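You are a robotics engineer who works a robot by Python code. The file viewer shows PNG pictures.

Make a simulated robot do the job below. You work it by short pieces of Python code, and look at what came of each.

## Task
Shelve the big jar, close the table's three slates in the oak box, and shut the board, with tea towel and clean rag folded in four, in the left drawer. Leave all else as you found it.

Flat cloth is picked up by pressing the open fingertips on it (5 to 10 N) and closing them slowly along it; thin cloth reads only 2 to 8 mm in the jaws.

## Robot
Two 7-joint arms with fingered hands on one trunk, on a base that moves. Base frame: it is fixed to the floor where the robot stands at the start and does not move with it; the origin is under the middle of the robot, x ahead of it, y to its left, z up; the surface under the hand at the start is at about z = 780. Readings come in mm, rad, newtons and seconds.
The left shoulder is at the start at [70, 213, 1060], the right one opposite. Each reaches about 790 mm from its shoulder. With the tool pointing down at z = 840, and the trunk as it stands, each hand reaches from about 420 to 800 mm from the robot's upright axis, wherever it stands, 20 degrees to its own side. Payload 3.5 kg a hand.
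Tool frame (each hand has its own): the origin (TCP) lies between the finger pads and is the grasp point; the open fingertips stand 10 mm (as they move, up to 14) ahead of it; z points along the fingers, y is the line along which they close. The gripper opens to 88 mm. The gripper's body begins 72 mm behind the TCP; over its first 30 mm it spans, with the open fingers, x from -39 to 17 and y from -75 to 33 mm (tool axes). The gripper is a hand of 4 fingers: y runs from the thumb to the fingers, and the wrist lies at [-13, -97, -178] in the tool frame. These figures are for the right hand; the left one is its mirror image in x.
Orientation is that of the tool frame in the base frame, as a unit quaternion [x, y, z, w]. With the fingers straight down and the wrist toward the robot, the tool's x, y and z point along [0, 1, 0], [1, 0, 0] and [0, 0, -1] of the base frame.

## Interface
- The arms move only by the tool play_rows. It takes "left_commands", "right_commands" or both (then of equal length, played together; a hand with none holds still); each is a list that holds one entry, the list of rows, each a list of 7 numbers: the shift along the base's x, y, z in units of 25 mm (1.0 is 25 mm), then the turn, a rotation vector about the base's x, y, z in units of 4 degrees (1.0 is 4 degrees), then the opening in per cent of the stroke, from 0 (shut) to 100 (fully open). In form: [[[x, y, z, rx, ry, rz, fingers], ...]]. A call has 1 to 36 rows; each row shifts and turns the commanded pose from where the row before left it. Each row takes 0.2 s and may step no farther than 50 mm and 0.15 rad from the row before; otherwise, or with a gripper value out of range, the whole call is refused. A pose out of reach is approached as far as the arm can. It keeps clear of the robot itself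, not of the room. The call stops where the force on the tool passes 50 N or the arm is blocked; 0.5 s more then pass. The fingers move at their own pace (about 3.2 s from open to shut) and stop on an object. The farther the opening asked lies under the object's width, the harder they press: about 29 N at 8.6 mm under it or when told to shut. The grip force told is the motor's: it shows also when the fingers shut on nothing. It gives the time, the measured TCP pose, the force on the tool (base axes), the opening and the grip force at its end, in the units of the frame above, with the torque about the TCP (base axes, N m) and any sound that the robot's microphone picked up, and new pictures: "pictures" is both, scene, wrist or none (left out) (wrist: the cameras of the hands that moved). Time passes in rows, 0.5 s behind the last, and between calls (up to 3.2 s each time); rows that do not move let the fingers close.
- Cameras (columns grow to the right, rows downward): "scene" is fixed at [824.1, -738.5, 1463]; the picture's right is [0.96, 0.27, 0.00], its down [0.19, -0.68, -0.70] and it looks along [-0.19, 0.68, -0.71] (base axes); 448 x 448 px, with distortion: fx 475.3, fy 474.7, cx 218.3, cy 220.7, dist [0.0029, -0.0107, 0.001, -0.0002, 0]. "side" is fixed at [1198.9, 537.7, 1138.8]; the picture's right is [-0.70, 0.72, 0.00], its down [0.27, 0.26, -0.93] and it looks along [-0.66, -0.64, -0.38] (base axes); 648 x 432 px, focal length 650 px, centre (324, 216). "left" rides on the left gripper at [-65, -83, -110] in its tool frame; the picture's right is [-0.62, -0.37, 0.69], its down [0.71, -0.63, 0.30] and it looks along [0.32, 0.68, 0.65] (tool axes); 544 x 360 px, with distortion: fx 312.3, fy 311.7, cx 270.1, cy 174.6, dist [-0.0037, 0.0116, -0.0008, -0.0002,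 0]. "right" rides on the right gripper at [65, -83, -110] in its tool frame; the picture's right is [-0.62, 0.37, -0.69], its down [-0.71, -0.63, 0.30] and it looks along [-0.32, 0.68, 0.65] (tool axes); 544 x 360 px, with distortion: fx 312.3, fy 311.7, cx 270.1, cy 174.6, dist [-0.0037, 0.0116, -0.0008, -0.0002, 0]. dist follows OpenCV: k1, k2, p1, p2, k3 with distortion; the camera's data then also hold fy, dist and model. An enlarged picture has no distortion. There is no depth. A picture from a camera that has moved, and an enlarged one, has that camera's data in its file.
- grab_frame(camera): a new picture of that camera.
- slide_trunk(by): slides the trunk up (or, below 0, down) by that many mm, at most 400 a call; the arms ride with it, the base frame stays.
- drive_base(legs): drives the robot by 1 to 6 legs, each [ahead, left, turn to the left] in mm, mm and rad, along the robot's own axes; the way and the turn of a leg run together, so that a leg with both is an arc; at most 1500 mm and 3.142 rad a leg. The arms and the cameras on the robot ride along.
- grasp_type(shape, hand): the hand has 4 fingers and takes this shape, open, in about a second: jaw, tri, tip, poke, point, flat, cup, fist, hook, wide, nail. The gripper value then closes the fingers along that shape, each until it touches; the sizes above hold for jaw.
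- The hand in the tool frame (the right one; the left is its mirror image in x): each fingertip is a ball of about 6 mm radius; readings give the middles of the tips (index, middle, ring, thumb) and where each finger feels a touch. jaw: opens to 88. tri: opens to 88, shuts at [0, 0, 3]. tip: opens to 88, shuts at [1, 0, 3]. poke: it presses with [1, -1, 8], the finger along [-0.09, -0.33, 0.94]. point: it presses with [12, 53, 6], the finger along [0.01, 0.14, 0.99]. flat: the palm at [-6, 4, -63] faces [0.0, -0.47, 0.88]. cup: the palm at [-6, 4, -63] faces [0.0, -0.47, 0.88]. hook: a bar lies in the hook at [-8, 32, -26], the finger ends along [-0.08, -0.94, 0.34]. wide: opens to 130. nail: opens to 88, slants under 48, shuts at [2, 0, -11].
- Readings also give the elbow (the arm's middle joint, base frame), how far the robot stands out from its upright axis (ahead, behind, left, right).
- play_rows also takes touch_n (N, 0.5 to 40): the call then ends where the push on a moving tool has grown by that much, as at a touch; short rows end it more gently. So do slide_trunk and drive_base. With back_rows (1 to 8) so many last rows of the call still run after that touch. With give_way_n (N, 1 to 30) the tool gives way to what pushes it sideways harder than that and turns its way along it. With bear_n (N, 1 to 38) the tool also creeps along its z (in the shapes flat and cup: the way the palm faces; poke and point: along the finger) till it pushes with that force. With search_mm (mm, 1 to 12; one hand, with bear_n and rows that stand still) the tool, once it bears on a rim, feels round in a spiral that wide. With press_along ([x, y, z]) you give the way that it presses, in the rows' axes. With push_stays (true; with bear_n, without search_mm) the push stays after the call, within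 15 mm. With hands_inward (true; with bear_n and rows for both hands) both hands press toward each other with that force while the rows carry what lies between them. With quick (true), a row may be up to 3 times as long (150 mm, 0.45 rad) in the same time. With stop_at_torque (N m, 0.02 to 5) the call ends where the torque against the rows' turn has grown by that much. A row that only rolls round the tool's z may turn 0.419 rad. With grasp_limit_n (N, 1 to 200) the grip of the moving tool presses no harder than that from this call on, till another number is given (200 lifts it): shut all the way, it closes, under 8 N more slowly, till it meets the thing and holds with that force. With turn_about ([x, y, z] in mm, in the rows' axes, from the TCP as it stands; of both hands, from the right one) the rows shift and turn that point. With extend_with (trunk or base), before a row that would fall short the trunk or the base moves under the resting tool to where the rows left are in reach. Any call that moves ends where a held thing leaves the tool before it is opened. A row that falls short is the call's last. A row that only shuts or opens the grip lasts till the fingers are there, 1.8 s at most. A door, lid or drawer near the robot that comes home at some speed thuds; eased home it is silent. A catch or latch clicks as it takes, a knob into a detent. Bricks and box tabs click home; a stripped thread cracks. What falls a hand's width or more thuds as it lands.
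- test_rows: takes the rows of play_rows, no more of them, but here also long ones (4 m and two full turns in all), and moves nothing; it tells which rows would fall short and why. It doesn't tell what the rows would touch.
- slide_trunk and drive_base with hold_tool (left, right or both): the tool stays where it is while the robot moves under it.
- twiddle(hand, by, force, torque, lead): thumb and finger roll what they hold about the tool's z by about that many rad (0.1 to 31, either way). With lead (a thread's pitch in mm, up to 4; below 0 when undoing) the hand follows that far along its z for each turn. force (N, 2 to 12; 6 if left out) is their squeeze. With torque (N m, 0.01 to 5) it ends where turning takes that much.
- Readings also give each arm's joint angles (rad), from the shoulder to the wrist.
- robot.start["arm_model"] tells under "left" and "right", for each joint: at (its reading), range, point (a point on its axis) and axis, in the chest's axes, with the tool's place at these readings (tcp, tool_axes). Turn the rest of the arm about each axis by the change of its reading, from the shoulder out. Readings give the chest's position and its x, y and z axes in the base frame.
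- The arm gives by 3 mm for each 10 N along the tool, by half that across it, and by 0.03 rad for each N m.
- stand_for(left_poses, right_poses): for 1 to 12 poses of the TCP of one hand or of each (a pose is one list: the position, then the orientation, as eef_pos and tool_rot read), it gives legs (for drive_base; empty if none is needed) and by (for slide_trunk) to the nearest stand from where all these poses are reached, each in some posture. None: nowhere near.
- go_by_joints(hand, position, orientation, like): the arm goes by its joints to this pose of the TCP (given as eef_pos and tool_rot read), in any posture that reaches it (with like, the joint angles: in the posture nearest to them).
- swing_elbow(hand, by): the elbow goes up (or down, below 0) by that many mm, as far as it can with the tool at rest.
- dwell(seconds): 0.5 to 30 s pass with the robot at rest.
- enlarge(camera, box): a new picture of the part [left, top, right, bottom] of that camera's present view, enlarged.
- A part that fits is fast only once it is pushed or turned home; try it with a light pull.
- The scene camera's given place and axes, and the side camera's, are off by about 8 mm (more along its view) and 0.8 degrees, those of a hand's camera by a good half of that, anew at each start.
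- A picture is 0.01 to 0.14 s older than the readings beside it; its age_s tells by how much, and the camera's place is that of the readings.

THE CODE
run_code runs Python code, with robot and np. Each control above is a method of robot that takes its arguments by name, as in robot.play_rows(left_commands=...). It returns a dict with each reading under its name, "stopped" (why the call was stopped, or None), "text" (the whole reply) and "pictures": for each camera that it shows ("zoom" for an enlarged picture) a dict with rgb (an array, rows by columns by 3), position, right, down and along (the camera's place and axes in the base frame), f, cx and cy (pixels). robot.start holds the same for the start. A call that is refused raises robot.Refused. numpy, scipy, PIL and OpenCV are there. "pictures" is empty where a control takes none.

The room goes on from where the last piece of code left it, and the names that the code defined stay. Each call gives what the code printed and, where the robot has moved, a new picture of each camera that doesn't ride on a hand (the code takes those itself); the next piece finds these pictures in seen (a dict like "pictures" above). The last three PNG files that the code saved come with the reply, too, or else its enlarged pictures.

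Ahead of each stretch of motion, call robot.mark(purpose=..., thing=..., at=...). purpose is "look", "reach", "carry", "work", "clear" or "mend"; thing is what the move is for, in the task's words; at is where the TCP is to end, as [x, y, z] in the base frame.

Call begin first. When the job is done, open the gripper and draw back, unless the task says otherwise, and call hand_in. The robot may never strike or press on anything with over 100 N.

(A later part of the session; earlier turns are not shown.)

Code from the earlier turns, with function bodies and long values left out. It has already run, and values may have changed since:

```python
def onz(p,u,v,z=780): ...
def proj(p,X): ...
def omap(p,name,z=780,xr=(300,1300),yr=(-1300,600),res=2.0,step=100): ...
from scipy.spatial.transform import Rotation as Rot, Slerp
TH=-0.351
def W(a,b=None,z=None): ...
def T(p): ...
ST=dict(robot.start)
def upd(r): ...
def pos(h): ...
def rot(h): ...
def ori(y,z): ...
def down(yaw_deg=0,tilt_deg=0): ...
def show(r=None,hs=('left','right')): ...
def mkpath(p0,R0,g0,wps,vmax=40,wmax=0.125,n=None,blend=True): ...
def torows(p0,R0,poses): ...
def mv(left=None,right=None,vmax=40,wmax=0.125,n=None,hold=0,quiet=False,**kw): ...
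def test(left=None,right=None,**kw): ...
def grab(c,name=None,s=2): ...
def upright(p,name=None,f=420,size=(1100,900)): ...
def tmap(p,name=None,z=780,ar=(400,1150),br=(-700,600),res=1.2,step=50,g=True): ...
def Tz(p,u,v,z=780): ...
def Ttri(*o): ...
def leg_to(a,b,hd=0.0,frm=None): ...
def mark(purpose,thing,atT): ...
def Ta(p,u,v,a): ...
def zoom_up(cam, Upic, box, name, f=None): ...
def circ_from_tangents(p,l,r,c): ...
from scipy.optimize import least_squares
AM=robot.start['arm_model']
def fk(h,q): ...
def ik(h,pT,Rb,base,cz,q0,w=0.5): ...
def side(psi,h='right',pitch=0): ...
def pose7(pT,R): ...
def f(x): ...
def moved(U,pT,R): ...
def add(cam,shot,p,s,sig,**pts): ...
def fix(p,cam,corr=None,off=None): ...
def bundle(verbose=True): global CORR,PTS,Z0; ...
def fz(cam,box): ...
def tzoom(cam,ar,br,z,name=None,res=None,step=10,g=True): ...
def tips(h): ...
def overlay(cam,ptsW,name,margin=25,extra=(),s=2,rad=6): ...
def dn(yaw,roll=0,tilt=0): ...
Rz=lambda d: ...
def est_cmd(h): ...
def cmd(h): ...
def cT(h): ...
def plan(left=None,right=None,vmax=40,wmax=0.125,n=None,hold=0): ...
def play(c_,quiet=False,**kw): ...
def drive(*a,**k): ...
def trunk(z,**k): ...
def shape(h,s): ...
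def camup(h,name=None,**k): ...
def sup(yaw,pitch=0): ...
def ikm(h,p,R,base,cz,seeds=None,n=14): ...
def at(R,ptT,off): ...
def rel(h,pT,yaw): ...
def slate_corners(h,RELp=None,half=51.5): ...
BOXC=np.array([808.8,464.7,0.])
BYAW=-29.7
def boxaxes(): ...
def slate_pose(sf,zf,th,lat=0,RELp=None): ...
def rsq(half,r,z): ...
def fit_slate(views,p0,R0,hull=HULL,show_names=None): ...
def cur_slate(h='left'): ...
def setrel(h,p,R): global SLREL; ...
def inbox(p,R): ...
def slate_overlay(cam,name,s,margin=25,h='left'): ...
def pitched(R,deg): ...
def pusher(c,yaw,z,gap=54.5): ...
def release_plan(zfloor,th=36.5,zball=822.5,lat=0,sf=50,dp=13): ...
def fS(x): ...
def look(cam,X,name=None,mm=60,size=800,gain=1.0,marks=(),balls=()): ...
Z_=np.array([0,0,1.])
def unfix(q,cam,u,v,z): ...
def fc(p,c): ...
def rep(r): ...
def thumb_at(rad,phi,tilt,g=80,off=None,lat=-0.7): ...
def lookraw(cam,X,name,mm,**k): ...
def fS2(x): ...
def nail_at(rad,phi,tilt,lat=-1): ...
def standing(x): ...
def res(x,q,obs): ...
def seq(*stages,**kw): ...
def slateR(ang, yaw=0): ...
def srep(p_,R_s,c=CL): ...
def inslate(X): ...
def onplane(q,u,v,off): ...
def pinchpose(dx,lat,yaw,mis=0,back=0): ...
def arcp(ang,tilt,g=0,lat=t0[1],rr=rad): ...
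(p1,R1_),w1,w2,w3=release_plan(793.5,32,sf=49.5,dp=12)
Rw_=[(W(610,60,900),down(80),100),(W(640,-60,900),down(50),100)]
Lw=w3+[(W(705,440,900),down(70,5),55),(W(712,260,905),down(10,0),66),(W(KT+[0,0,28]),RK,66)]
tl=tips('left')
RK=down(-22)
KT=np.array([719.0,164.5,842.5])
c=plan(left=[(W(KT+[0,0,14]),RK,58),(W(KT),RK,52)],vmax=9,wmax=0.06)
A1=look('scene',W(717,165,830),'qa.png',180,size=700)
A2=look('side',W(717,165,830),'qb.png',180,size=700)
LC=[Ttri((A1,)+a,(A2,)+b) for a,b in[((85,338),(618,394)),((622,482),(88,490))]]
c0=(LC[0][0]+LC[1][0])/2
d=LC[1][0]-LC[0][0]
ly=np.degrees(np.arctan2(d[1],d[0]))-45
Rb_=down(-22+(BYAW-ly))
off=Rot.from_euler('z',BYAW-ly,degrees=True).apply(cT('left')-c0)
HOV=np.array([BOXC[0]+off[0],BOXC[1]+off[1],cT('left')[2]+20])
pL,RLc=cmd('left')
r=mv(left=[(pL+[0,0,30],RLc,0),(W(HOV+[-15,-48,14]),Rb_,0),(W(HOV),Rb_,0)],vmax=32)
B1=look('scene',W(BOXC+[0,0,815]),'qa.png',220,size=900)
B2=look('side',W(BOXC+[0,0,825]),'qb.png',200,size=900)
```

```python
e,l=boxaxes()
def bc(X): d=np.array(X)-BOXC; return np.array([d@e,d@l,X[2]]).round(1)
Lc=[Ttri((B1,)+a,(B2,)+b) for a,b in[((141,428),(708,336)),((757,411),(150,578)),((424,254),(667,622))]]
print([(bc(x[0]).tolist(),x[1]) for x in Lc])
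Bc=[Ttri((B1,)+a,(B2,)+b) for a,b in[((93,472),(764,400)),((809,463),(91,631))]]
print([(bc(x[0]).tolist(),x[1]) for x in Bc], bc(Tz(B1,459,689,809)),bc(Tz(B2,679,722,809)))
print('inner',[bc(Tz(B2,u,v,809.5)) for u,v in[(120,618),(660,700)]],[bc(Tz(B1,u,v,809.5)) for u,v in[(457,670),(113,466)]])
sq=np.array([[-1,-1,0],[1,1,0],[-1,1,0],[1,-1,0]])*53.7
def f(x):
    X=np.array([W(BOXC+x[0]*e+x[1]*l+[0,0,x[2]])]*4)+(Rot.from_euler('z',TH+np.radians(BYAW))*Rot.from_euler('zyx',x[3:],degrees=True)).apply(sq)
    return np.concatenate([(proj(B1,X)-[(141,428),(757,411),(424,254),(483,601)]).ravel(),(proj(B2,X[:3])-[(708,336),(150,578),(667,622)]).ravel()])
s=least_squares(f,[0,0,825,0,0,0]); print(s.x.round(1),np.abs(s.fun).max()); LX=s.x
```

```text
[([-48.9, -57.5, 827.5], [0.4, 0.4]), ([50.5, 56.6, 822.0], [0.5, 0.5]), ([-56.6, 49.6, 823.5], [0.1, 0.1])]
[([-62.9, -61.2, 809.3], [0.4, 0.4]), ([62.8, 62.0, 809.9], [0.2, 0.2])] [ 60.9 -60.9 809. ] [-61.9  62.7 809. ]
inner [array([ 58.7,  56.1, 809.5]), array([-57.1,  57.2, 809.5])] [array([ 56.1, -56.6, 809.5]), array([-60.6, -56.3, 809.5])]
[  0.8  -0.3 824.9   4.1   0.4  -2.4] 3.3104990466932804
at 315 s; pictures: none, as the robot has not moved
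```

```python
Rbx=Rot.from_euler('z',TH+np.radians(BYAW)); Rlid=Rbx*Rot.from_euler('zyx',LX[3:],degrees=True); Clid=W(BOXC+LX[0]*e+LX[1]*l+[0,0,LX[2]])
dR=Rbx*Rlid.inv(); pL,RLc=cmd('left')
def lidat(z): return (W(BOXC+0.2*e+0.2*l+[0,0,z])+dR.apply(pL-Clid),dR*RLc,0)
mark('carry','lid of the oak box',T(lidat(806.5)[0]))
r=mv(left=[lidat(820),lidat(803)],vmax=3.5,wmax=0.03,touch_n=3)
B1=look('scene',W(BOXC+[0,0,815]),'qa.png',220,size=800); B2=look('side',W(BOXC+[0,0,825]),'qb.png',200,size=800)
print(T(lidat(806.5)[0]))
```

```text
STOPPED: stopped in row 9 (left hand): the force on the tool changed by as much as was asked; the commanded pose now lies on the row's line, as far along as the tool got
left joints allow a turn about the tool's z of: [0.349, -1.396] | stopped in row 9 (left hand): the force on the tool changed by as much as was asked; the commanded pose now lies on the row's line, as far along as the tool got
left T [810.2 461.4 844.4] y [ 0.95 -0.31  0.02] z [ 0.03  0.03 -1.  ] F [0.  0.  0.4] w 19.6 g 15.0 elb [ 464.  595. 1098.] q [ 1.35  0.2   1.7   0.9   0.81  0.26 -1.67]
t 317.6 base T [184. 261.] hd 0.267 chest z 1159.6
[811.96 461.31 844.07]
at 318 s; pictures: scene, side, qa.png, qb.png
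```

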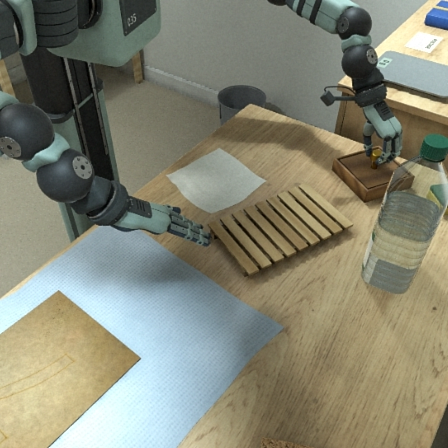

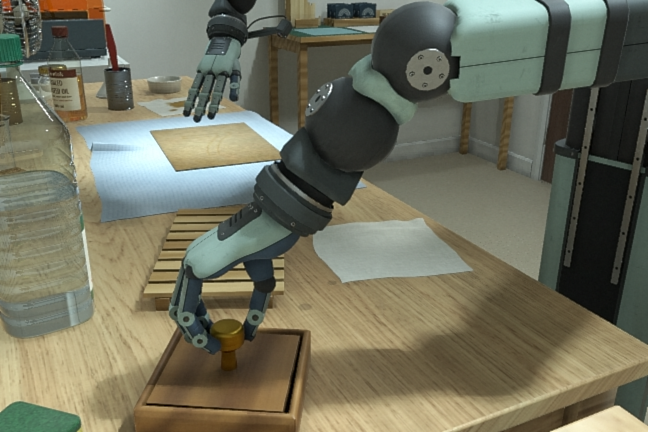

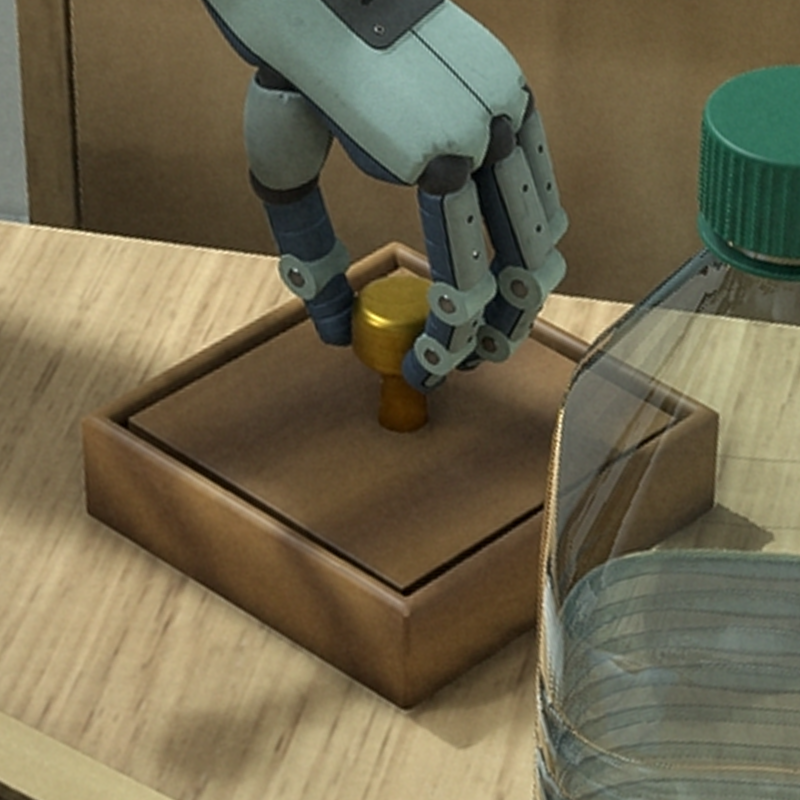

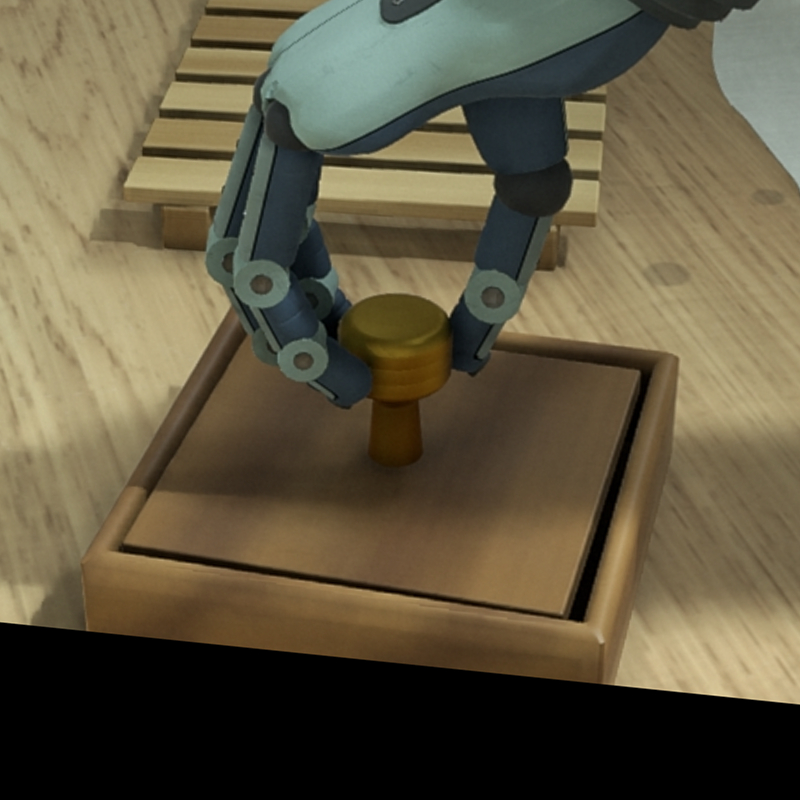

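```python
sd=fix(grab('side','sd.png',1.6),'side'); sc=fix(grab('scene','sc.png',2),'scene')
bx,by,bh=ST['robot x, y, heading']; Rb0=Rot.from_euler('z',bh)
def rob(x,y,z): return np.array([bx,by,0])+Rb0.apply([x,y,z])
def f(x): return (proj(sd,[rob(x[0],-x[1],x[2]),rob(x[0],x[1],x[2])])-[(569,267),(616,283)]).ravel()
s=least_squares(f,[0,50,700]); print('rails',s.x.round(0),s.fun.round(1))
for uv in [(556,143),(541,270)]:
    o=sd['position']; d=onz(sd,*uv,0)-o; oo=Rb0.inv().apply(o-[bx,by,0]); dd=Rb0.inv().apply(d); print([(oo+dd*((x-oo[0])/dd[0])).round(0).tolist() for x in(s.x[0],s.x[0]+20)])
```

```text
rails [-75.  41. 640.] [ 0.2 -0.6 -0.2  0.5]
[[-75.0, -98.0, 847.0], [-55.0, -87.0, 852.0]]
[[-75.0, -92.0, 614.0], [-55.0, -81.0, 624.0]]
at 318 s; pictures: sd.png, sc.png
```

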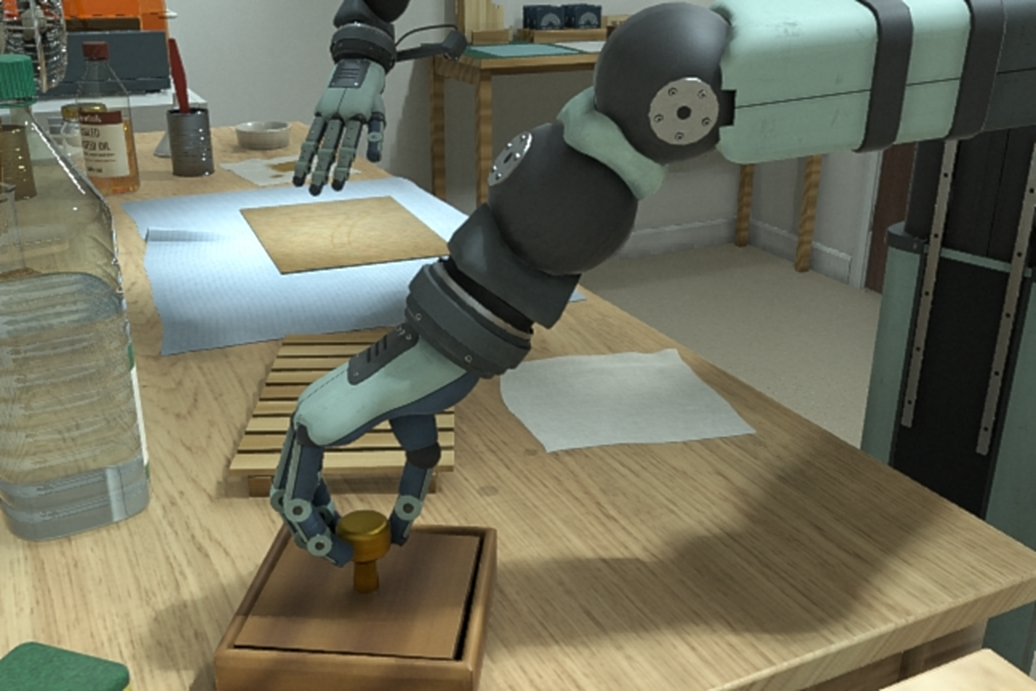

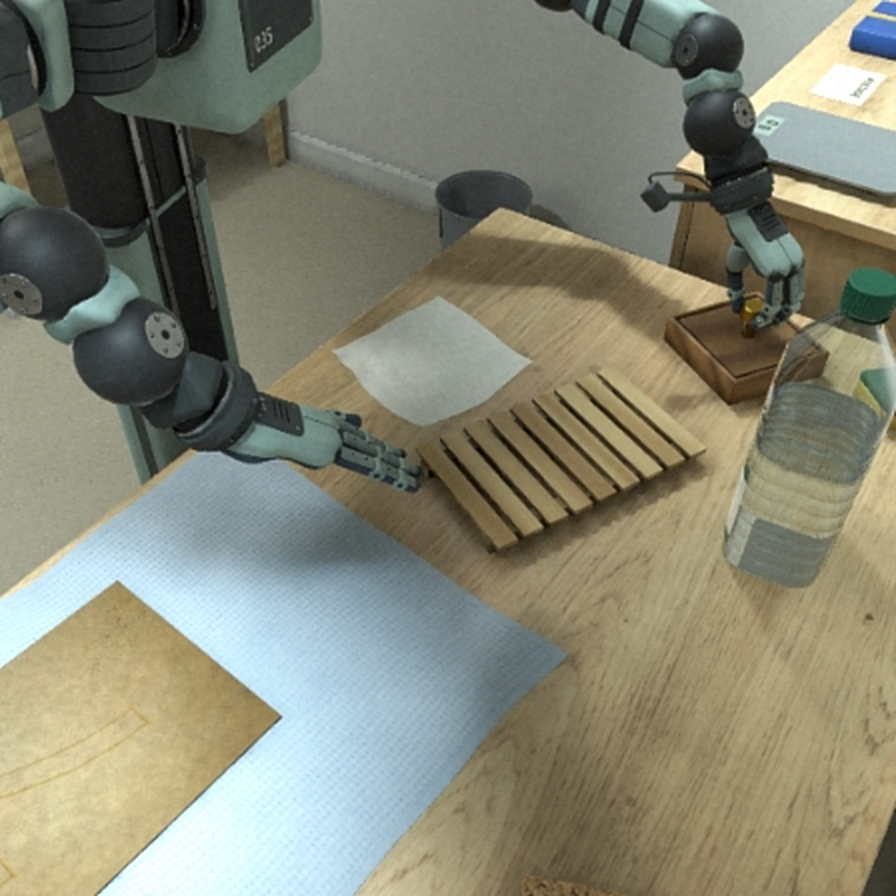

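```python
def shake(yaw,pitch,roll=0):
    "right hand: fingers forward, thumb to the left; roll>0 turns the thumb up"
    c,s=np.cos(np.radians(yaw)),np.sin(np.radians(yaw)); t=np.radians(pitch); f=np.array([c,s,0.]); rgt=np.array([s,-c,0.])
    z=f*np.cos(t)-Z_*np.sin(t); dwn=-Z_*np.cos(t)-f*np.sin(t); r_=np.radians(roll)
    return ori(rgt*np.cos(r_)+dwn*np.sin(r_),z)
def marg(h,q): rg=np.array(AM[h]['range']); return float(np.min(np.minimum(q-rg[:,0],rg[:,1]-q)).round(2))
qR=np.array(ST['right_joint angles'])
for roll in (0,45,90,-180):
  for base in[(-130,270,0),(-130,380,0)]:
    for cz in (1060,1160):
        R=shake(5,20,roll); out=[]
        s0=ikm('right',(437,110,699),R,base,cz,n=6)
        if s0 is None: print(roll,base,cz,None); continue
        q=s0[1]; out=[(q,s0[0])]
        for a in (340,240,140):
            s=ik('right',(a,110,699),R,base,cz,q); q=s[0]
        print(roll,base,cz,s0[1],round(s0[0],2),'->',q,s[1],marg('right',q),s[2],s[3])
```

```text
0 (-130, 270, 0) 1060 [ 1.16  0.35  0.94  1.49 -0.48  1.72  0.16] 0.29 -> [ 1.17  0.49  0.57  2.17 -0.    1.99  1.  ] 119.0 0.02 [174. -68. 933.] [ 34. 123. 756.]
0 (-130, 270, 0) 1160 [ 0.87  0.19  0.98  0.99 -0.51  1.48  0.19] 0.53 -> [ 0.76  0.26  0.66  1.59 -0.    1.99  1.08] 72.8 0.02 [121.  -2. 935.] [  0. 165. 725.]
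0 (-130, 380, 0) 1060 [1.25 0.53 1.05 1.53 0.93 1.54 1.4 ] 0.47 -> [ 1.33  0.56  0.22  2.25 -0.    1.99  1.26] 81.6 0.02 [177.  15. 974.] [ 15. 148. 766.]
0 (-130, 380, 0) 1160 [ 0.91  0.43  0.91  1.1  -0.61  1.35  0.21] 0.66 -> [ 0.89  0.44  0.42  1.75 -0.    1.99  1.28] 45.8 0.02 [133.  51. 969.] [-12. 171. 741.]
45 (-130, 270, 0) 1060 [ 0.69  0.49  1.81  1.63 -0.55  1.5   0.07] 0.51 -> [ 0.99  0.62  0.83  2.38 -0.    1.99  1.45] 33.1 0.02 [139. -97. 906.] [  5. 150. 812.]
45 (-130, 270, 0) 1160 [ 0.65  0.39  1.71  1.29 -0.3   1.26  0.43] 0.75 -> [ 0.91  0.29  0.54  1.99 -0.44  1.94  1.39] 0.0 0.07 [150. -13. 966.] [-13. 174. 816.]
45 (-130, 380, 0) 1060 [1.67 0.36 0.58 1.68 0.85 0.79 2.35] 0.62 -> [1.01 0.96 0.84 2.46 0.54 1.93 1.86] 0.0 0.05 [ 85. -63. 945.] [-13. 174. 816.]
45 (-130, 380, 0) 1160 [0.82 0.68 1.55 1.39 0.1  1.09 0.92] 0.92 -> [ 1.1   0.43  0.25  2.08 -0.24  1.77  1.78] 0.0 0.24 [ 166.   49. 1012.] [-13. 174. 816.]
90 (-130, 270, 0) 1060 [1.3  0.64 1.4  1.68 0.82 0.68 2.3 ] 0.65 -> [0.03 0.73 2.24 2.49 1.45 1.61 2.46] 13.9 0.02 [ -36. -123.  826.] [  7. 116. 837.]
90 (-130, 270, 0) 1160 [0.92 0.58 1.6  1.4  0.49 0.72 1.83] 0.97 -> [ 0.39  0.71  1.05  2.12 -1.45  1.06  0.48] 0.0 0.02 [  17. -118.  934.] [  5. 111. 851.]
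90 (-130, 380, 0) 1060 [1.36 0.92 1.28 1.7  0.62 0.51 2.06] 0.81 -> [ 1.2   1.01  0.1   2.49 -1.45  0.85  0.81] 13.5 0.02 [ 77. -81. 976.] [  7. 106. 837.]
90 (-130, 380, 0) 1160 [1.04 0.8  1.38 1.42 0.37 0.48 1.83] 1.09 -> [ 0.5   1.17  1.03  2.16 -0.89  0.79  0.99] 0.0 0.35 [  -9.  -95. 1032.] [  5. 111. 851.]
-180 (-130, 270, 0) 1060 [ 1.5   0.4   0.08  1.43 -1.19  0.36 -2.73] 0.27 -> [ 1.46  0.58 -0.18  1.89 -1.45  0.05 -2.98] 154.4 0.02 [ 176. -110. 1005.] [127. -60. 772.]
-180 (-130, 270, 0) 1160 [ 0.42  0.62  2.14  1.17  0.03 -0.36  2.49] 0.43 -> [-0.33  0.98  2.04  1.85 -0.54 -0.33  2.21] 0.0 0.53 [-111. -174.  980.] [-14.  -1. 772.]
-180 (-130, 380, 0) 1060 [ 1.44  0.66  0.14  1.24 -1.21  0.05 -2.67] 0.26 -> [ 1.05  1.19  0.29  1.54 -1.45 -0.53 -2.98] 109.9 0.02 [  26. -104.  978.] [ 49. -88. 737.]
-180 (-130, 380, 0) 1160 [ 0.57  0.15 -1.7   0.4   1.22  0.98  0.75] 0.25 -> [ 0.75 -0.36 -0.85  1.66  0.    1.99 -1.  ] 93.0 0.02 [118. 250. 941.] [ 33.  44. 748.]
at 318 s; pictures: none, as the robot has not moved
```

```python
def relT(x,y,z,base=None):
    if base is None:
        b=ST['robot x, y, heading']; base=tuple(T([b[0],b[1],0])[:2])+(b[2]-TH,)
    c,s=np.cos(base[2]),np.sin(base[2]); return np.array([base[0]+c*x-s*y,base[1]+s*x+c*y,z])
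def baseT():
    b=ST['robot x, y, heading']; return tuple(T([b[0],b[1],0])[:2])+(b[2]-TH,)
hd=np.degrees(baseT()[2])
pL,RLc=cmd('left')
RRt=shake(5+hd,20,60); RLt=down(-80+hd)
st1=dict(left=[(pL,RLc,58)],n=1); st1b=dict(left=[(pL+[0,0,2],RLc,58)],n=1)
st2=dict(left=[(pL+[0,0,45],RLc,62),(W(relT(480,90,895)),RLt,70)],right=[(W(relT(470,-230,915)),RRt,62)],wmax=0.14)
c=seq(st1,st1b,st2); r=robot.test_rows(**c); print(len(c['left_commands'][0]),r['text'][:700])
q=np.array(ST['right_joint angles'])
for p,R,g in mkpath(*cmd('right'),100,st2['right'],wmax=0.14)[::2]:
    q,e_,el,wr=ik('right',T(p),R,baseT(),1160,q); print(T(p).round(0),q,e_,'cam',T(p+R.apply([65,-83,-110])).round(0),'low',min(T(p+R.apply(o))[2] for o in[(0,62,9),(-39,62,-20),(20,62,-20),(0,-57,9)]).round(0))
```

```text
26 every row is in reach
left fingertips at the last pose, as now bent (base frame): [[745.0, 218.0, 892.0], [760.0, 216.0, 892.0], [773.0, 223.0, 895.0], [747.0, 249.0, 893.0]]
right fingertips at the last pose, as now bent (base frame): [[673.0, -132.0, 862.0], [671.0, -121.0, 845.0], [663.0, -103.0, 843.0], [665.0, -139.0, 906.0]]
[641. -55. 900.] [ 1.39  1.83  1.59  1.98  0.8  -0.25 -1.89] 0.0 cam [ 538.  -75. 1011.] low 890.0
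[646. -36. 902.] [ 1.42  1.85  1.52  2.02  0.68 -0.21 -1.61] 0.0 cam [ 546.  -50. 1015.] low 889.0
[651. -16. 903.] [ 1.44  1.87  1.44  2.08  0.56 -0.12 -1.34] 0.0 cam [ 554.  -25. 1020.] low 889.0
[656.   3. 904.] [ 1.46  1.88  1.36  2.14  0.44 -0.   -1.08] 0.0 cam [ 564.   -2. 1026.] low 892.0
[661.  23. 906.] [ 1.47  1.87  1.29  2.22  0.34  0.15 -0.83] 0.0 cam [ 575.   19. 1031.] low 897.0
[666.  42. 907.] [ 1.47  1.84  1.22  2.29  0.25  0.34 -0.58] 0.0 cam [ 586.   38. 1036.] low 890.0
[671.  61. 908.] [ 1.46  1.77  1.17  2.36  0.19  0.55 -0.31] 0.0 cam [ 597.   56. 1041.] low 880.0
[676.  81. 909.] [1.46 1.66 1.15 2.41 0.19 0.77 0.01] 0.0 cam [ 608.   71. 1045.] low 871.0
[681. 100. 911.] [1.49 1.5  1.18 2.44 0.42 0.99 0.54] 0.0 cam [ 618.   85. 1048.] low 863.0
[686. 120. 912.] [1.64 1.15 1.16 2.43 1.17 1.07 1.67] 0.0 cam [ 626.   98. 1050.] low 857.0
[691. 139. 913.] [1.83 0.76 0.95 2.39 1.45 0.92 2.52] 0.0 cam [ 633.  111. 1051.] low 853.0
[696. 159. 915.] [1.88 0.58 0.93 2.33 1.45 0.74 2.89] 0.0 cam [ 638.  123. 1051.] low 853.0
at 318 s; pictures: scene, side
```

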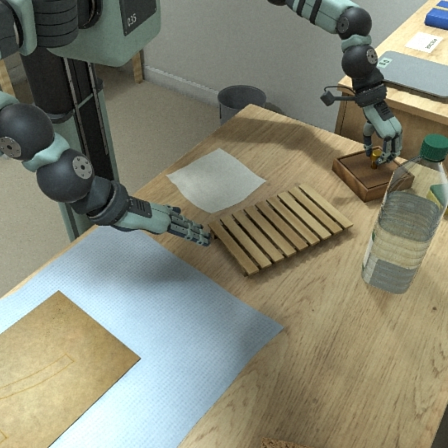

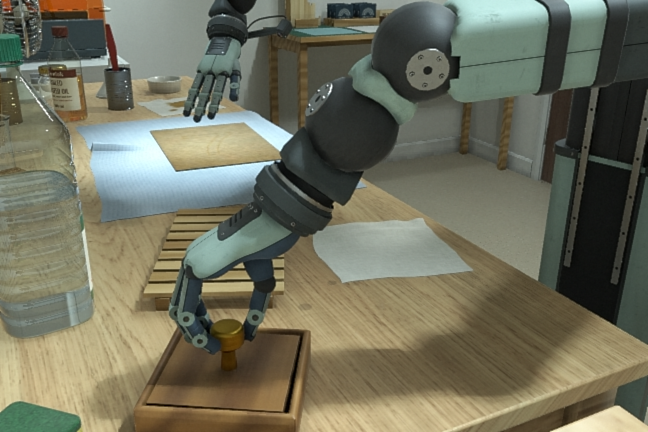

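```python
st2=dict(left=[(pL+[0,0,45],RLc,62),(W(relT(480,90,895)),RLt,70)],wmax=0.14)
mark('clear','lid of the oak box',relT(480,90,895))
r=play(seq(st1,st1b,st2),grasp_limit_n=200)
B1=look('scene',W(BOXC+[0,0,815]),'qa.png',220,size=600)
mark('reach','left drawer',(225,-100,900))
r=drive((-130,330,0))
UL=camup('left','ul.png'); UR=camup('right','ur.png')
```

```text
left joints allow a turn about the tool's z of: [2.269, -3.142]
left T [622.8 474.6 894.6] y [ 0.43 -0.9  -0.01] z [-0.01  0.   -1.  ] F [ 0.1 -0.1  0.1] w 59.4 g 0.0 elb [ 376.  717. 1117.] q [ 1.37  0.72  1.78  1.7   1.08 -0.14 -2.  ]
t 321.7 base T [184. 261.] hd 0.267 chest z 1159.5
left T [356.4 417.5 894.7] y [ 0.17 -0.99 -0.01] z [-0.01  0.   -1.  ] F [-0.1 -0.   0. ] w 59.5 g 0.0 elb [ 186.  719. 1117.] q [ 1.37  0.72  1.78  1.69  1.08 -0.13 -2.  ]
right T [ 225.7 -100.8  899.6] y [ 0.83  0.56 -0.  ] z [-0.  0. -1.] F [ 0.3 -0.4  0.5] w 0.0 g 0.1 elb [-110. -169. 1170.] q [ 1.39  1.84  1.62  1.97  0.84 -0.27 -1.96]
t 324.4 base T [-124.  334.] hd -0.009 chest z 1159.4
stands out [530.0, 260.0, 460.0, 560.0]
at 324 s; pictures: scene, side, qa.png, ul.png, ur.png
```

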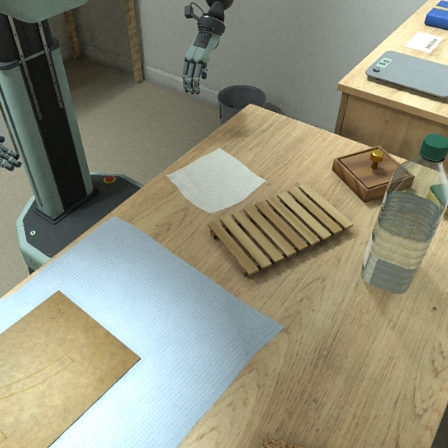

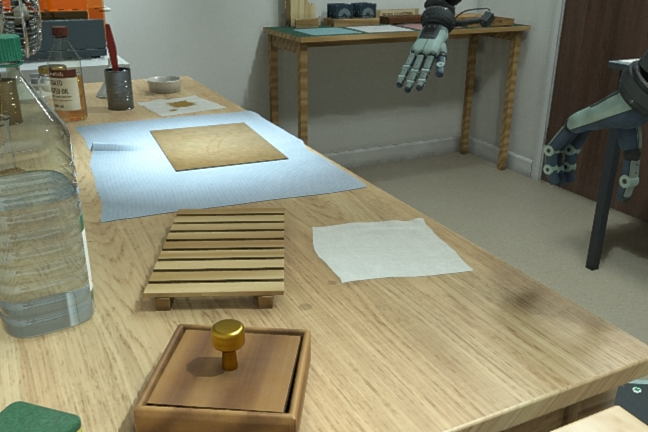

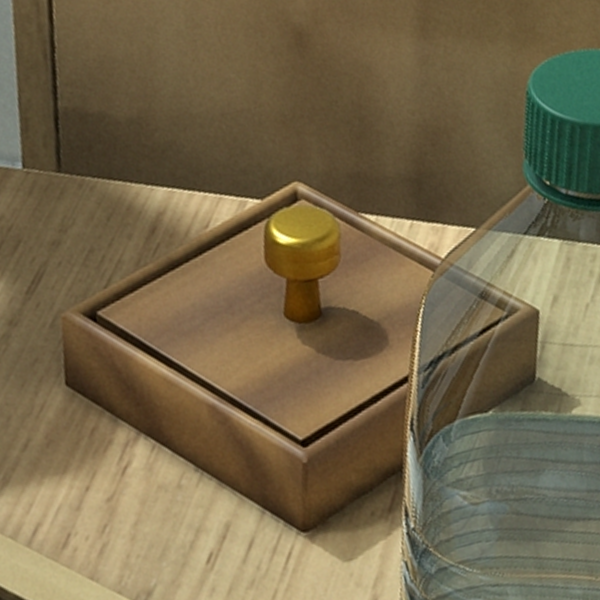

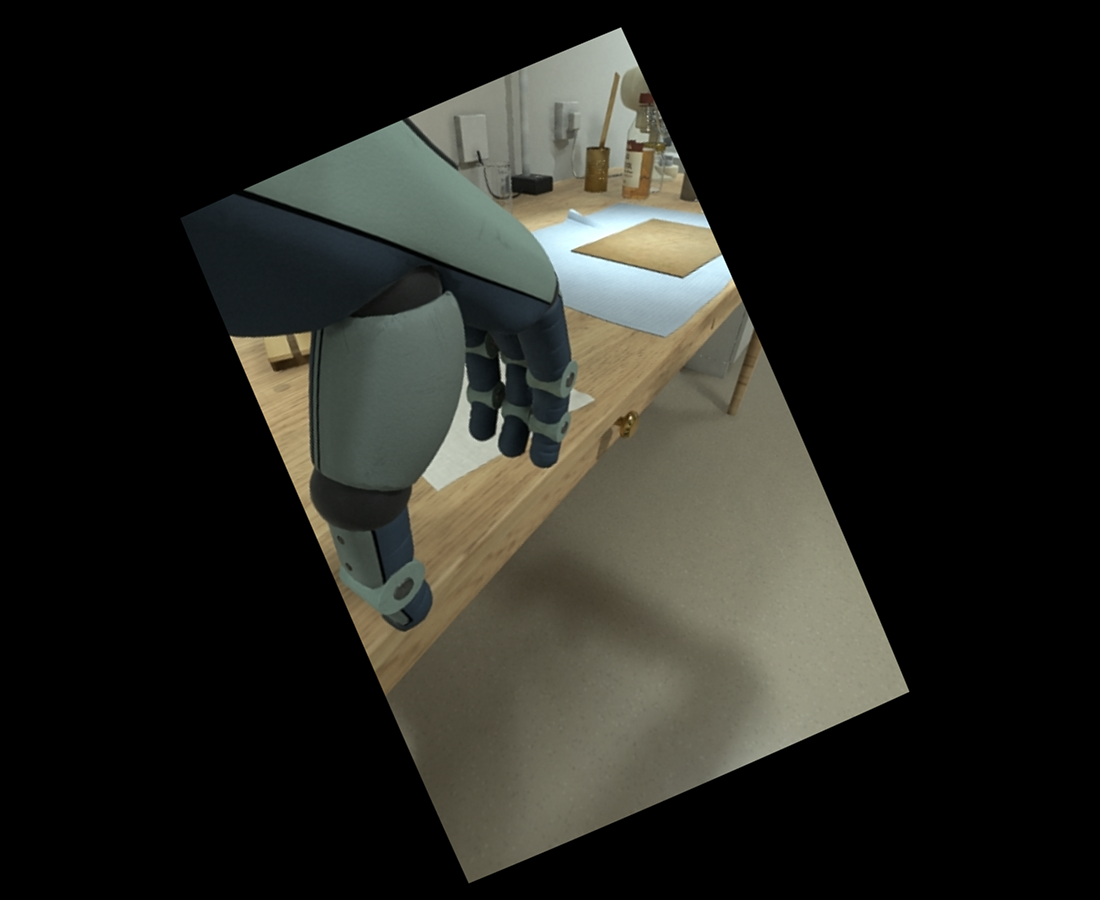

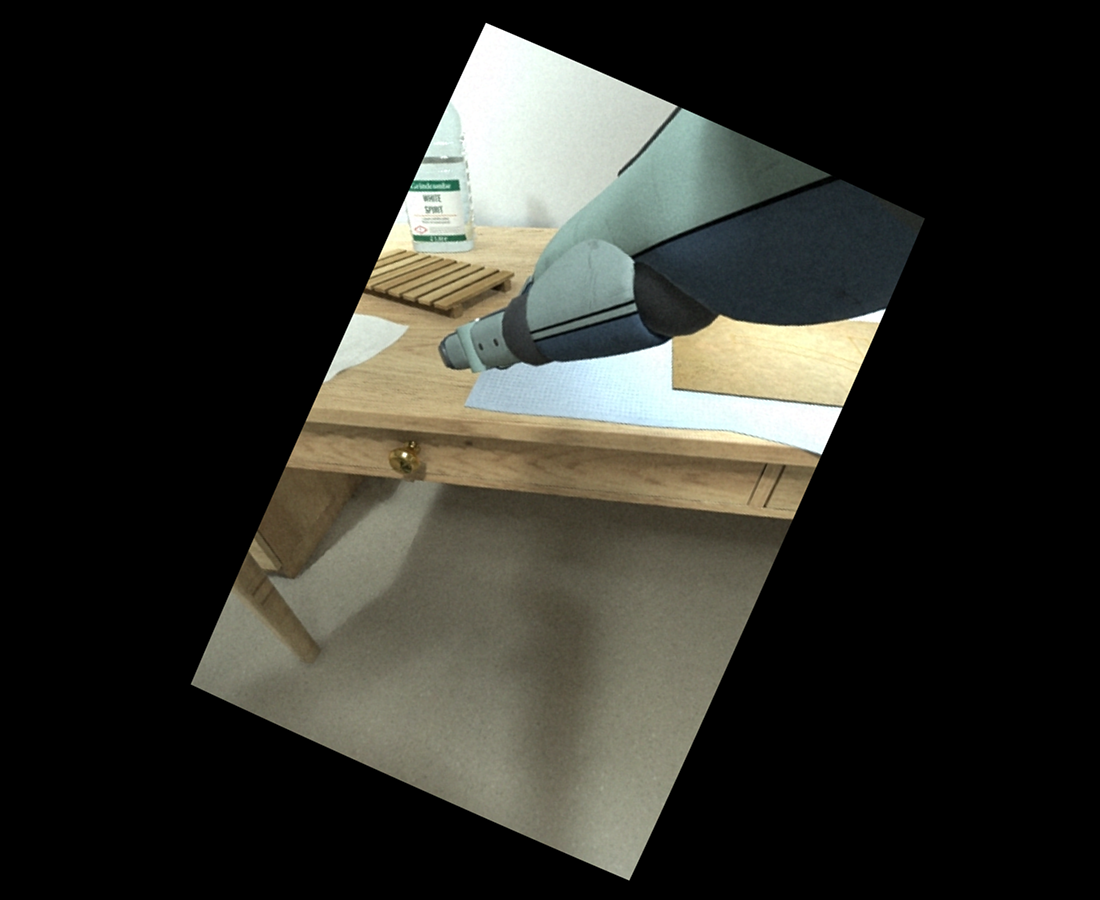

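```python
K0,e0=Ttri((UL,629,423),(UR,405,459)); print(K0,e0)
A1=look('left',W(K0),'qa.png',130,gain=1.3); A2=look('right',W(K0),'qb.png',130,gain=1.3)
A3=look('right',W(455,-250,705),'qc.png',220,gain=1.3)
print(T(A1['position']),T(A2['position']))
```

```text
[435.1 115.2 697.1] [0.1, 0.1]
[284.63 485.52 997.14] [ 119.19  -96.67 1010.3 ]
at 324 s; pictures: qa.png, qb.png, qc.png
```

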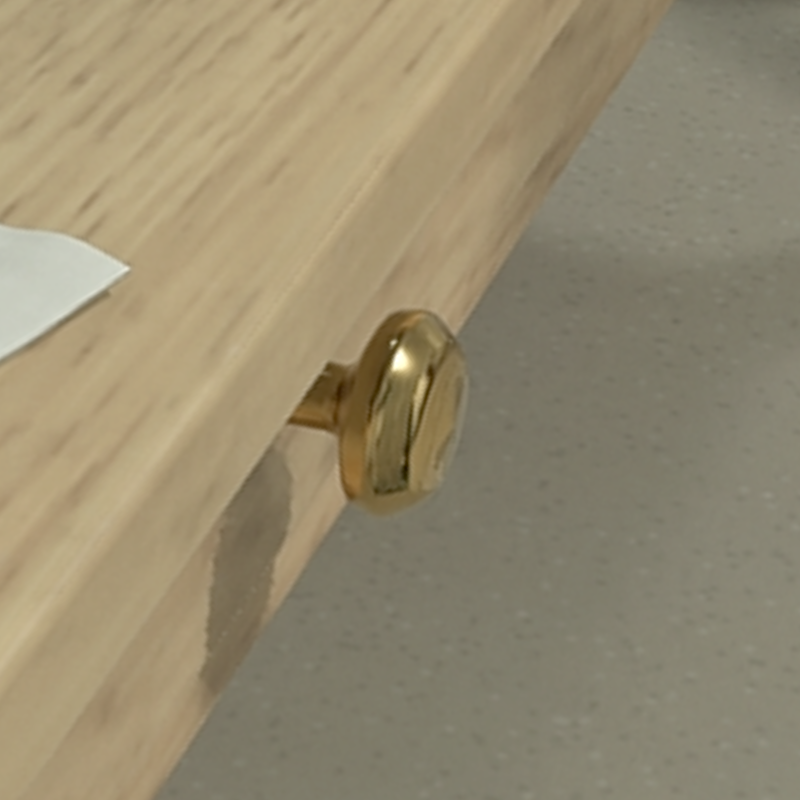

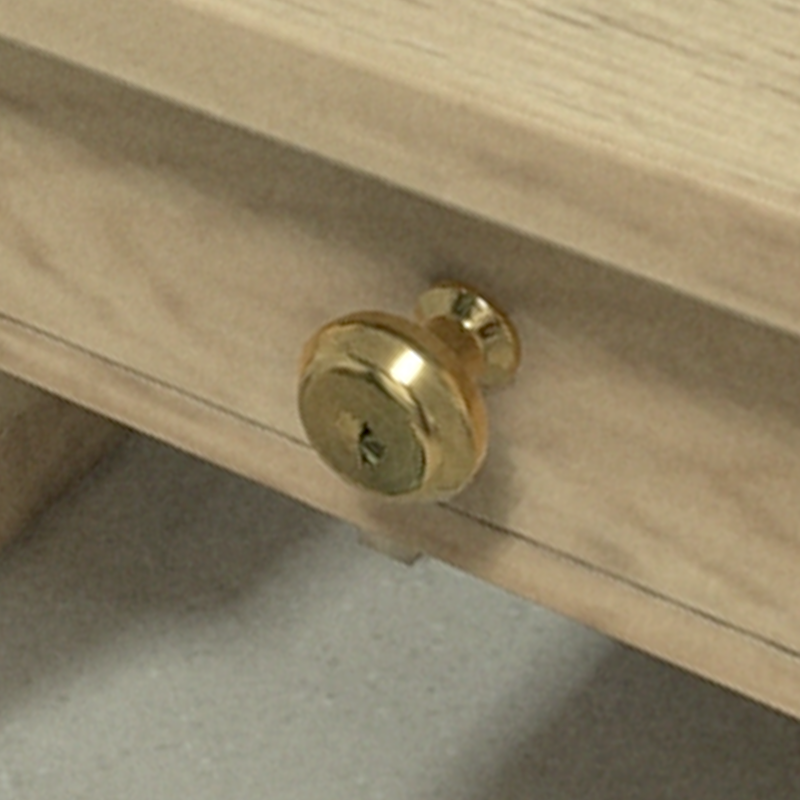

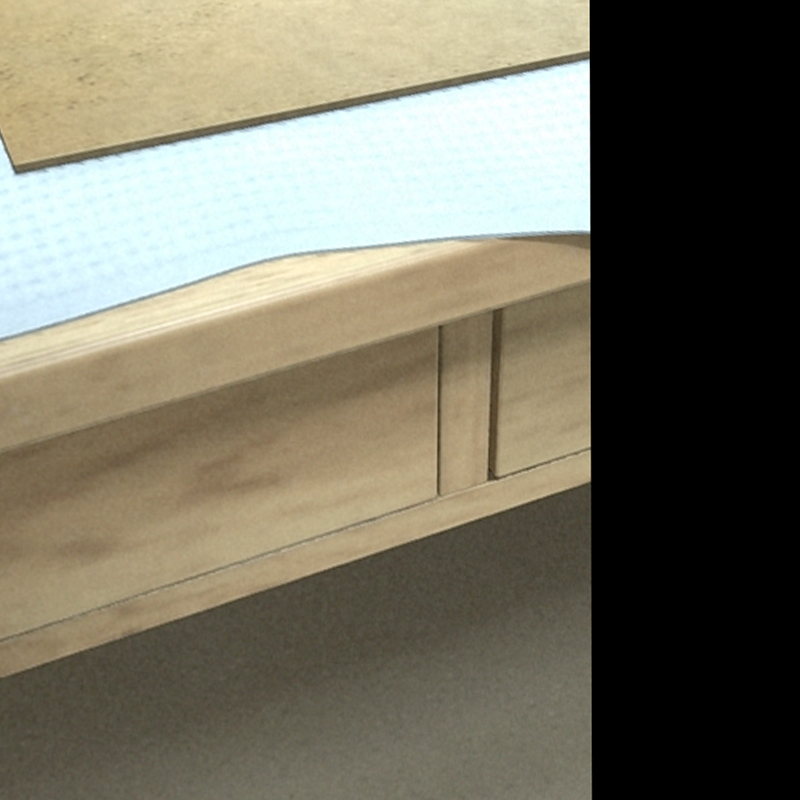

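```python
KH,e0=Ttri((A1,403,412),(A2,393,406)); print('head',KH,e0)
print('flange',Tz(A2,468,333,KH[2]),'face',Tz(A2,361,432,KH[2]))
af=Tz(A2,468,333,KH[2])[0]
def ona(q,u,v,a):
    o=T(q['position']); d=T(onz(q,u,v,0))-o; return (o+d*(a-o[0])/d[0]).round(1)
print('front bottom',ona(A2,440,503,af),'right end',ona(A3,439,495,af+2),ona(A3,439,327,af+2),'top underside',ona(A2,400,190,413.5),ona(A2,400,75,413.5))
BS=baseT(); print(BS)
RKn=shake(0,15,70)
for a in (430,445):
    s0=ikm('right',(a,115,697),RKn,BS,1160,n=6); print(s0)
q=np.array(ST['right_joint angles'])
Rw_=[(W(300,-10,800),Slerp([0,1],Rot.concatenate([cmd('right')[1],RKn]))([0.55])[0],80),(W(355,105,722),RKn,62),(W(390,115,708),RKn,60)]
for p,R,g in mkpath(*cmd('right'),100,Rw_,wmax=0.14)[::2]:
    q,e_,el,wr=ik('right',T(p),R,BS,1160,q); print(T(p).round(0),q,e_,'cam',T(p+R.apply([65,-83,-110])).round(0),'amax',max(T(p+R.apply(o))[0] for o in[(0,62,9),(-39,62,-20),(20,62,-20),(0,-57,9)]).round(0))
for a in(445,350,250,150,110):
    q,e_,el,wr=ik('right',(a,115,697),RKn,BS,1160,q); print(a,q,e_,el,wr)
r=test(right=Rw_+[(W(445,115,697),RKn,60)],wmax=0.14)
```

```text
head [434.3 116.2 695.7] [0.2, 0.2]
flange [457.5 116.5 695.7] face [426.3 116.8 695.7]
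front bottom [457.5 121.7 655.2] right end [ 459.5 -264.7  660.1] [ 459.5 -263.8  722.7] top underside [413.5 100.7 757.5] [413.5 100.7 777.1]
(np.float64(-124.45595224347652), np.float64(334.0762876218088), -0.009000000000000008)
(0.8456300000000001, array([0.72, 0.63, 1.72, 1.45, 0.17, 1.03, 1.28]), 0.0, array([111., -32., 971.]), array([281., 160., 827.]))
(0.8356300000000001, array([0.74, 0.6 , 1.73, 1.39, 0.2 , 0.99, 1.29]), 0.0, array([119., -25., 972.]), array([296., 160., 827.]))
[229. -97. 895.] [ 1.38  1.8   1.62  1.97  0.85 -0.24 -2.  ] 0.0 cam [ 123.  -91. 1005.] amax 302.0
[241. -82. 879.] [ 1.36  1.71  1.62  2.01  0.89 -0.13 -2.18] 0.0 cam [133. -81. 986.] amax 310.0
[253. -67. 863.] [ 1.35  1.61  1.61  2.04  0.93  0.   -2.34] 0.0 cam [143. -73. 968.] amax 315.0
[266. -52. 846.] [ 1.34  1.5   1.59  2.06  0.97  0.14 -2.51] 0.0 cam [155. -64. 950.] amax 316.0
[278. -37. 830.] [ 1.32  1.39  1.55  2.07  0.99  0.29 -2.66] 0.0 cam [169. -55. 934.] amax 316.0
[290. -22. 813.] [ 1.3   1.28  1.5   2.07  1.    0.44 -2.83] 0.0 cam [183. -46. 919.] amax 313.0
[302.  -5. 797.] [ 1.37  1.16  1.33  2.05  0.96  0.58 -2.98] 0.0 cam [199. -35. 905.] amax 317.0
[313.  18. 781.] [ 1.72  0.87  0.72  2.05  0.72  0.65 -2.98] 0.0 cam [214. -15. 892.] amax 335.0
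[325.  41. 765.] [ 1.75  0.57  0.49  2.01  0.59  0.72 -2.98] 0.0 cam [231.   6. 880.] amax 350.0
[336.  65. 749.] [ 1.71  0.3   0.36  1.94  0.56  0.78 -2.98] 0.0 cam [247.  29. 868.] amax 363.0
[347.  88. 734.] [ 1.65  0.05  0.23  1.86  0.56  0.81 -2.98] 0.0 cam [263.  53. 856.] amax 372.0
[373. 110. 715.] [ 1.57 -0.17  0.08  1.71  0.52  0.75 -2.98] 0.0 cam [293.  77. 840.] amax 395.0
445 [ 1.48 -0.27 -0.12  1.38  0.33  0.47 -2.98] 0.0 [ 223.  194. 1108.] [296. 160. 827.]
350 [ 1.49 -0.31 -0.03  1.71  0.55  0.75 -2.77] 0.0 [ 220.  207. 1110.] [201. 160. 827.]
250 [ 1.32 -0.35  0.08  1.91  1.06  0.96 -2.3 ] 0.0 [ 203.  220. 1065.] [101. 160. 827.]
150 [ 1.08 -0.38  0.08  1.98  1.45  0.99 -1.88] 29.6 [ 170.  230. 1008.] [ 28. 157. 825.]
110 [ 1.03 -0.38  0.07  1.98  1.45  0.99 -1.86] 53.5 [161. 230. 995.] [  9. 155. 821.]
25 rows: every row is in reach
right fingertips at the last pose, as now bent (base frame): [[412.0, -68.0, 634.0], [417.0, -53.0, 619.0], [417.0, -34.0, 619.0], [396.0, -75.0, 675.0]]
at 324 s; pictures: scene, side
```

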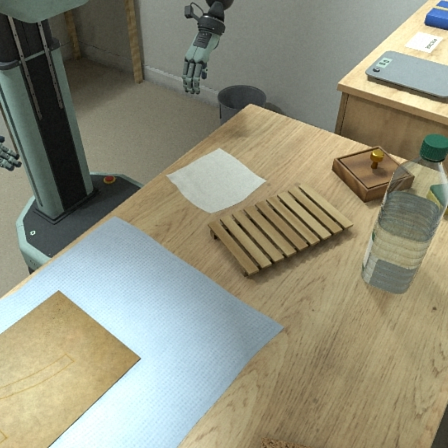

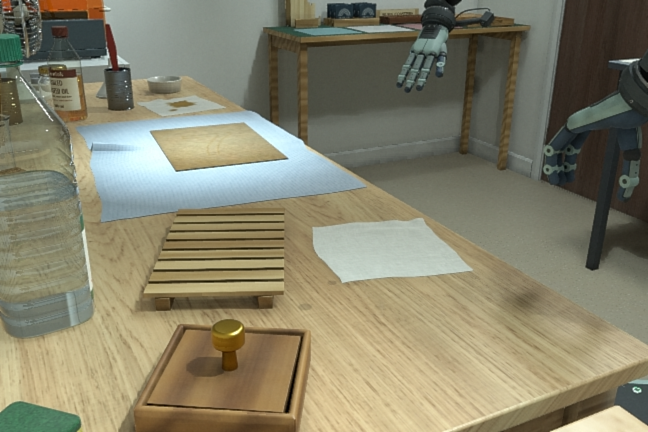

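```python
RKn=shake(0,7,62); KG=np.array([443,116.2,695.7])+T(RKn.apply([2,0,0]))
Rw_=[(W(285,-30,830),shake(0,80,-20),100),(W(330,60,755),shake(0,38,30),80),(W(365,KG[1],KG[2]+8),RKn,64),(W(392,KG[1],KG[2]+2),RKn,62)]
q=np.array(ST['right_joint angles'])
for p,R,g in mkpath(*cmd('right'),100,Rw_,wmax=0.14)[::2]:
    q,e_,el,wr=ik('right',T(p),R,BS,1160,q); print(T(p).round(0),q,e_,'cam',T(p+R.apply([65,-83,-110])).round(0),'amax',max(T(p+R.apply(o))[0] for o in[(0,62,9),(-39,62,-20),(20,62,-20),(0,-57,9)]).round(0))
for a in(445,350,250,150,110):
    q,e_,el,wr=ik('right',(a,115,697),RKn,BS,1160,q); print(a,q,e_,el,wr)
for o in[(0,-41,9),(0,-50,-25),(0,-60,-50),(0,-75,-72),(65,-83,-110),(-13,-97,-178)]: print(o,(KG+T(RKn.apply(o))).round(0))
c=plan(right=Rw_,wmax=0.14); n0=len(c['right_commands'][0]); 
c['right_commands'][0]+=torows(Rw_[-1][0],RKn,[(W(KG),RKn,60),(W(KG-[150,0,0]),RKn,60),(W(KG-[250,0,0]),RKn,60),(W(KG-[300,0,0]),RKn,60),(W(KG-[340,0,0]),RKn,60)])
print(n0,robot.test_rows(**c)['text'][:600])
```

```text
[228. -98. 897.] [ 1.39  1.84  1.59  2.    0.8  -0.21 -1.89] 0.0 cam [ 123.  -85. 1007.] amax 301.0
[237. -88. 887.] [ 1.39  1.86  1.51  2.11  0.67  0.03 -1.62] 0.0 cam [137. -49. 995.] amax 306.0
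[246. -77. 876.] [ 1.38  1.83  1.45  2.21  0.6   0.31 -1.36] 0.0 cam [158. -15. 984.] amax 308.0
[255. -66. 866.] [ 1.36  1.74  1.42  2.27  0.62  0.59 -1.04] 0.0 cam [184.  14. 974.] amax 318.0
[263. -56. 855.] [ 1.36  1.58  1.42  2.29  0.85  0.85 -0.56] 0.0 cam [215.  39. 965.] amax 324.0
[272. -45. 845.] [1.41 1.3  1.4  2.25 1.38 0.96 0.24] 0.0 cam [248.  57. 956.] amax 326.0
[281. -35. 835.] [1.83 0.88 0.77 2.17 1.45 0.78 0.97] 0.0 cam [283.  68. 948.] amax 323.0
[291. -18. 820.] [1.78 0.72 0.74 2.1  1.45 0.7  1.34] 0.0 cam [303.  74. 941.] amax 319.0
[302.   4. 802.] [1.68 0.64 0.77 2.05 1.45 0.74 1.68] 0.0 cam [309.  80. 934.] amax 315.0
[313.  26. 783.] [1.58 0.54 0.79 1.98 1.45 0.78 2.01] 0.0 cam [309.  86. 923.] amax 325.0
[324.  48. 765.] [1.5  0.43 0.8  1.87 1.45 0.8  2.33] 0.0 cam [306.  94. 909.] amax 344.0
[335.  68. 747.] [1.41 0.39 0.83 1.78 1.39 0.89 2.53] 0.0 cam [298.  97. 892.] amax 360.0
[348.  88. 729.] [1.35 0.39 0.81 1.73 1.16 1.04 2.59] 0.0 cam [285.  94. 868.] amax 370.0
[360. 107. 712.] [1.31 0.33 0.71 1.65 0.86 1.15 2.66] 0.0 cam [273.  94. 836.] amax 378.0
[392. 114. 699.] [1.3  0.25 0.62 1.5  0.66 1.09 2.64] 0.0 cam [295.  96. 815.] amax 407.0
445 [1.31 0.19 0.59 1.29 0.55 0.91 2.55] 0.0 [ 218.   79. 1063.] [278. 172. 798.]
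350 [1.24 0.32 0.7  1.62 0.72 1.24 2.64] 0.0 [ 203.   41. 1047.] [183. 172. 798.]
250 [1.03 0.49 0.83 1.85 0.71 1.59 2.55] 0.0 [ 162.   -2. 1005.] [ 83. 172. 798.]
150 [0.83 0.51 0.78 1.97 0.64 1.88 2.56] 0.0 [125.  -9. 966.] [-17. 172. 798.]
110 [0.75 0.5  0.75 1.98 0.61 1.98 2.59] 0.0 [108.  -5. 950.] [-57. 172. 798.]
(0, -41, 9) [456. 134. 731.]
(0, -50, -25) [424. 138. 743.]
(0, -60, -50) [400. 143. 755.]
(0, -75, -72) [380. 150. 771.]
(65, -83, -110) [347.  96. 813.]
(-13, -97, -178) [276. 171. 797.]
29 every row is in reach
right fingertips at the last pose, as now bent (base frame): [[97.0, 37.0, 635.0], [103.0, 49.0, 618.0], [103.0, 68.0, 615.0], [78.0, 37.0, 675.0]]
at 324 s; pictures: scene, side
```

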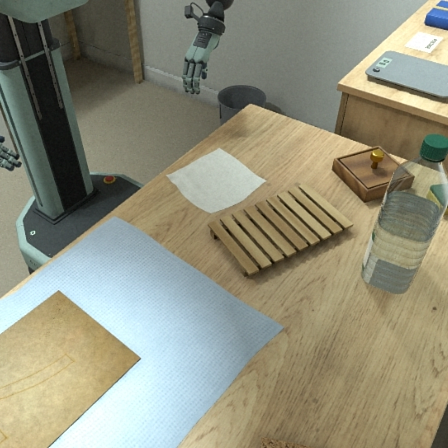

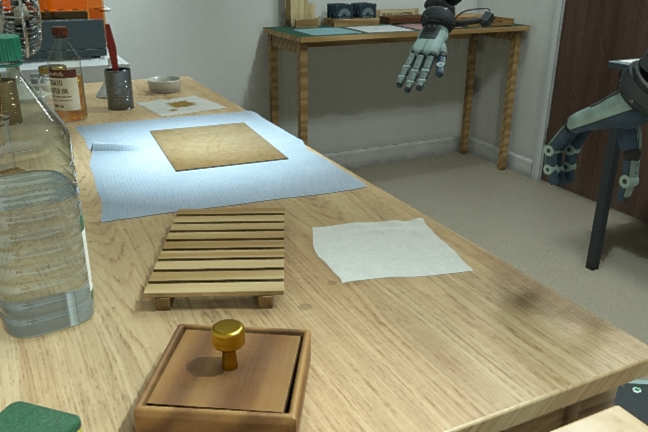

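```python
mark('reach','left drawer',KG)
shape('right','jaw')
r=mv(right=Rw_,wmax=0.14)
tr=tips('right')
A1=look('left',W(KH-[20,0,0]),'qa.png',170,gain=1.3,balls=tr); A2=look('right',W(KH-[20,0,0]),'qb.png',150,gain=1.3,balls=tr,marks=[W(KH)])
```

```text
right T [ 225.5 -100.9  899.5] y [ 0.83  0.56 -0.  ] z [-0.01  0.   -1.  ] F [-0.2 -0.3  0.2] w 84.0 g 0.1 elb [-111. -169. 1170.] q [ 1.39  1.84  1.62  1.97  0.84 -0.27 -1.96]
t 325.3 base T [-124.  334.] hd -0.009 chest z 1159.4
right joints allow a turn about the tool's z of: [1.745, -0.698]
right T [392.2 114.2 698.4] y [-0.11 -0.47 -0.88] z [ 0.99 -0.   -0.12] F [-0.2 -0.7  3.1] w 56.4 g 0.1 elb [ 211.   51. 1059.] q [1.3  0.3  0.66 1.53 0.62 1.13 2.57]
t 332.3 base T [-124.  334.] hd -0.009 chest z 1158.9
at 332 s; pictures: scene, side, qa.png, qb.png
```

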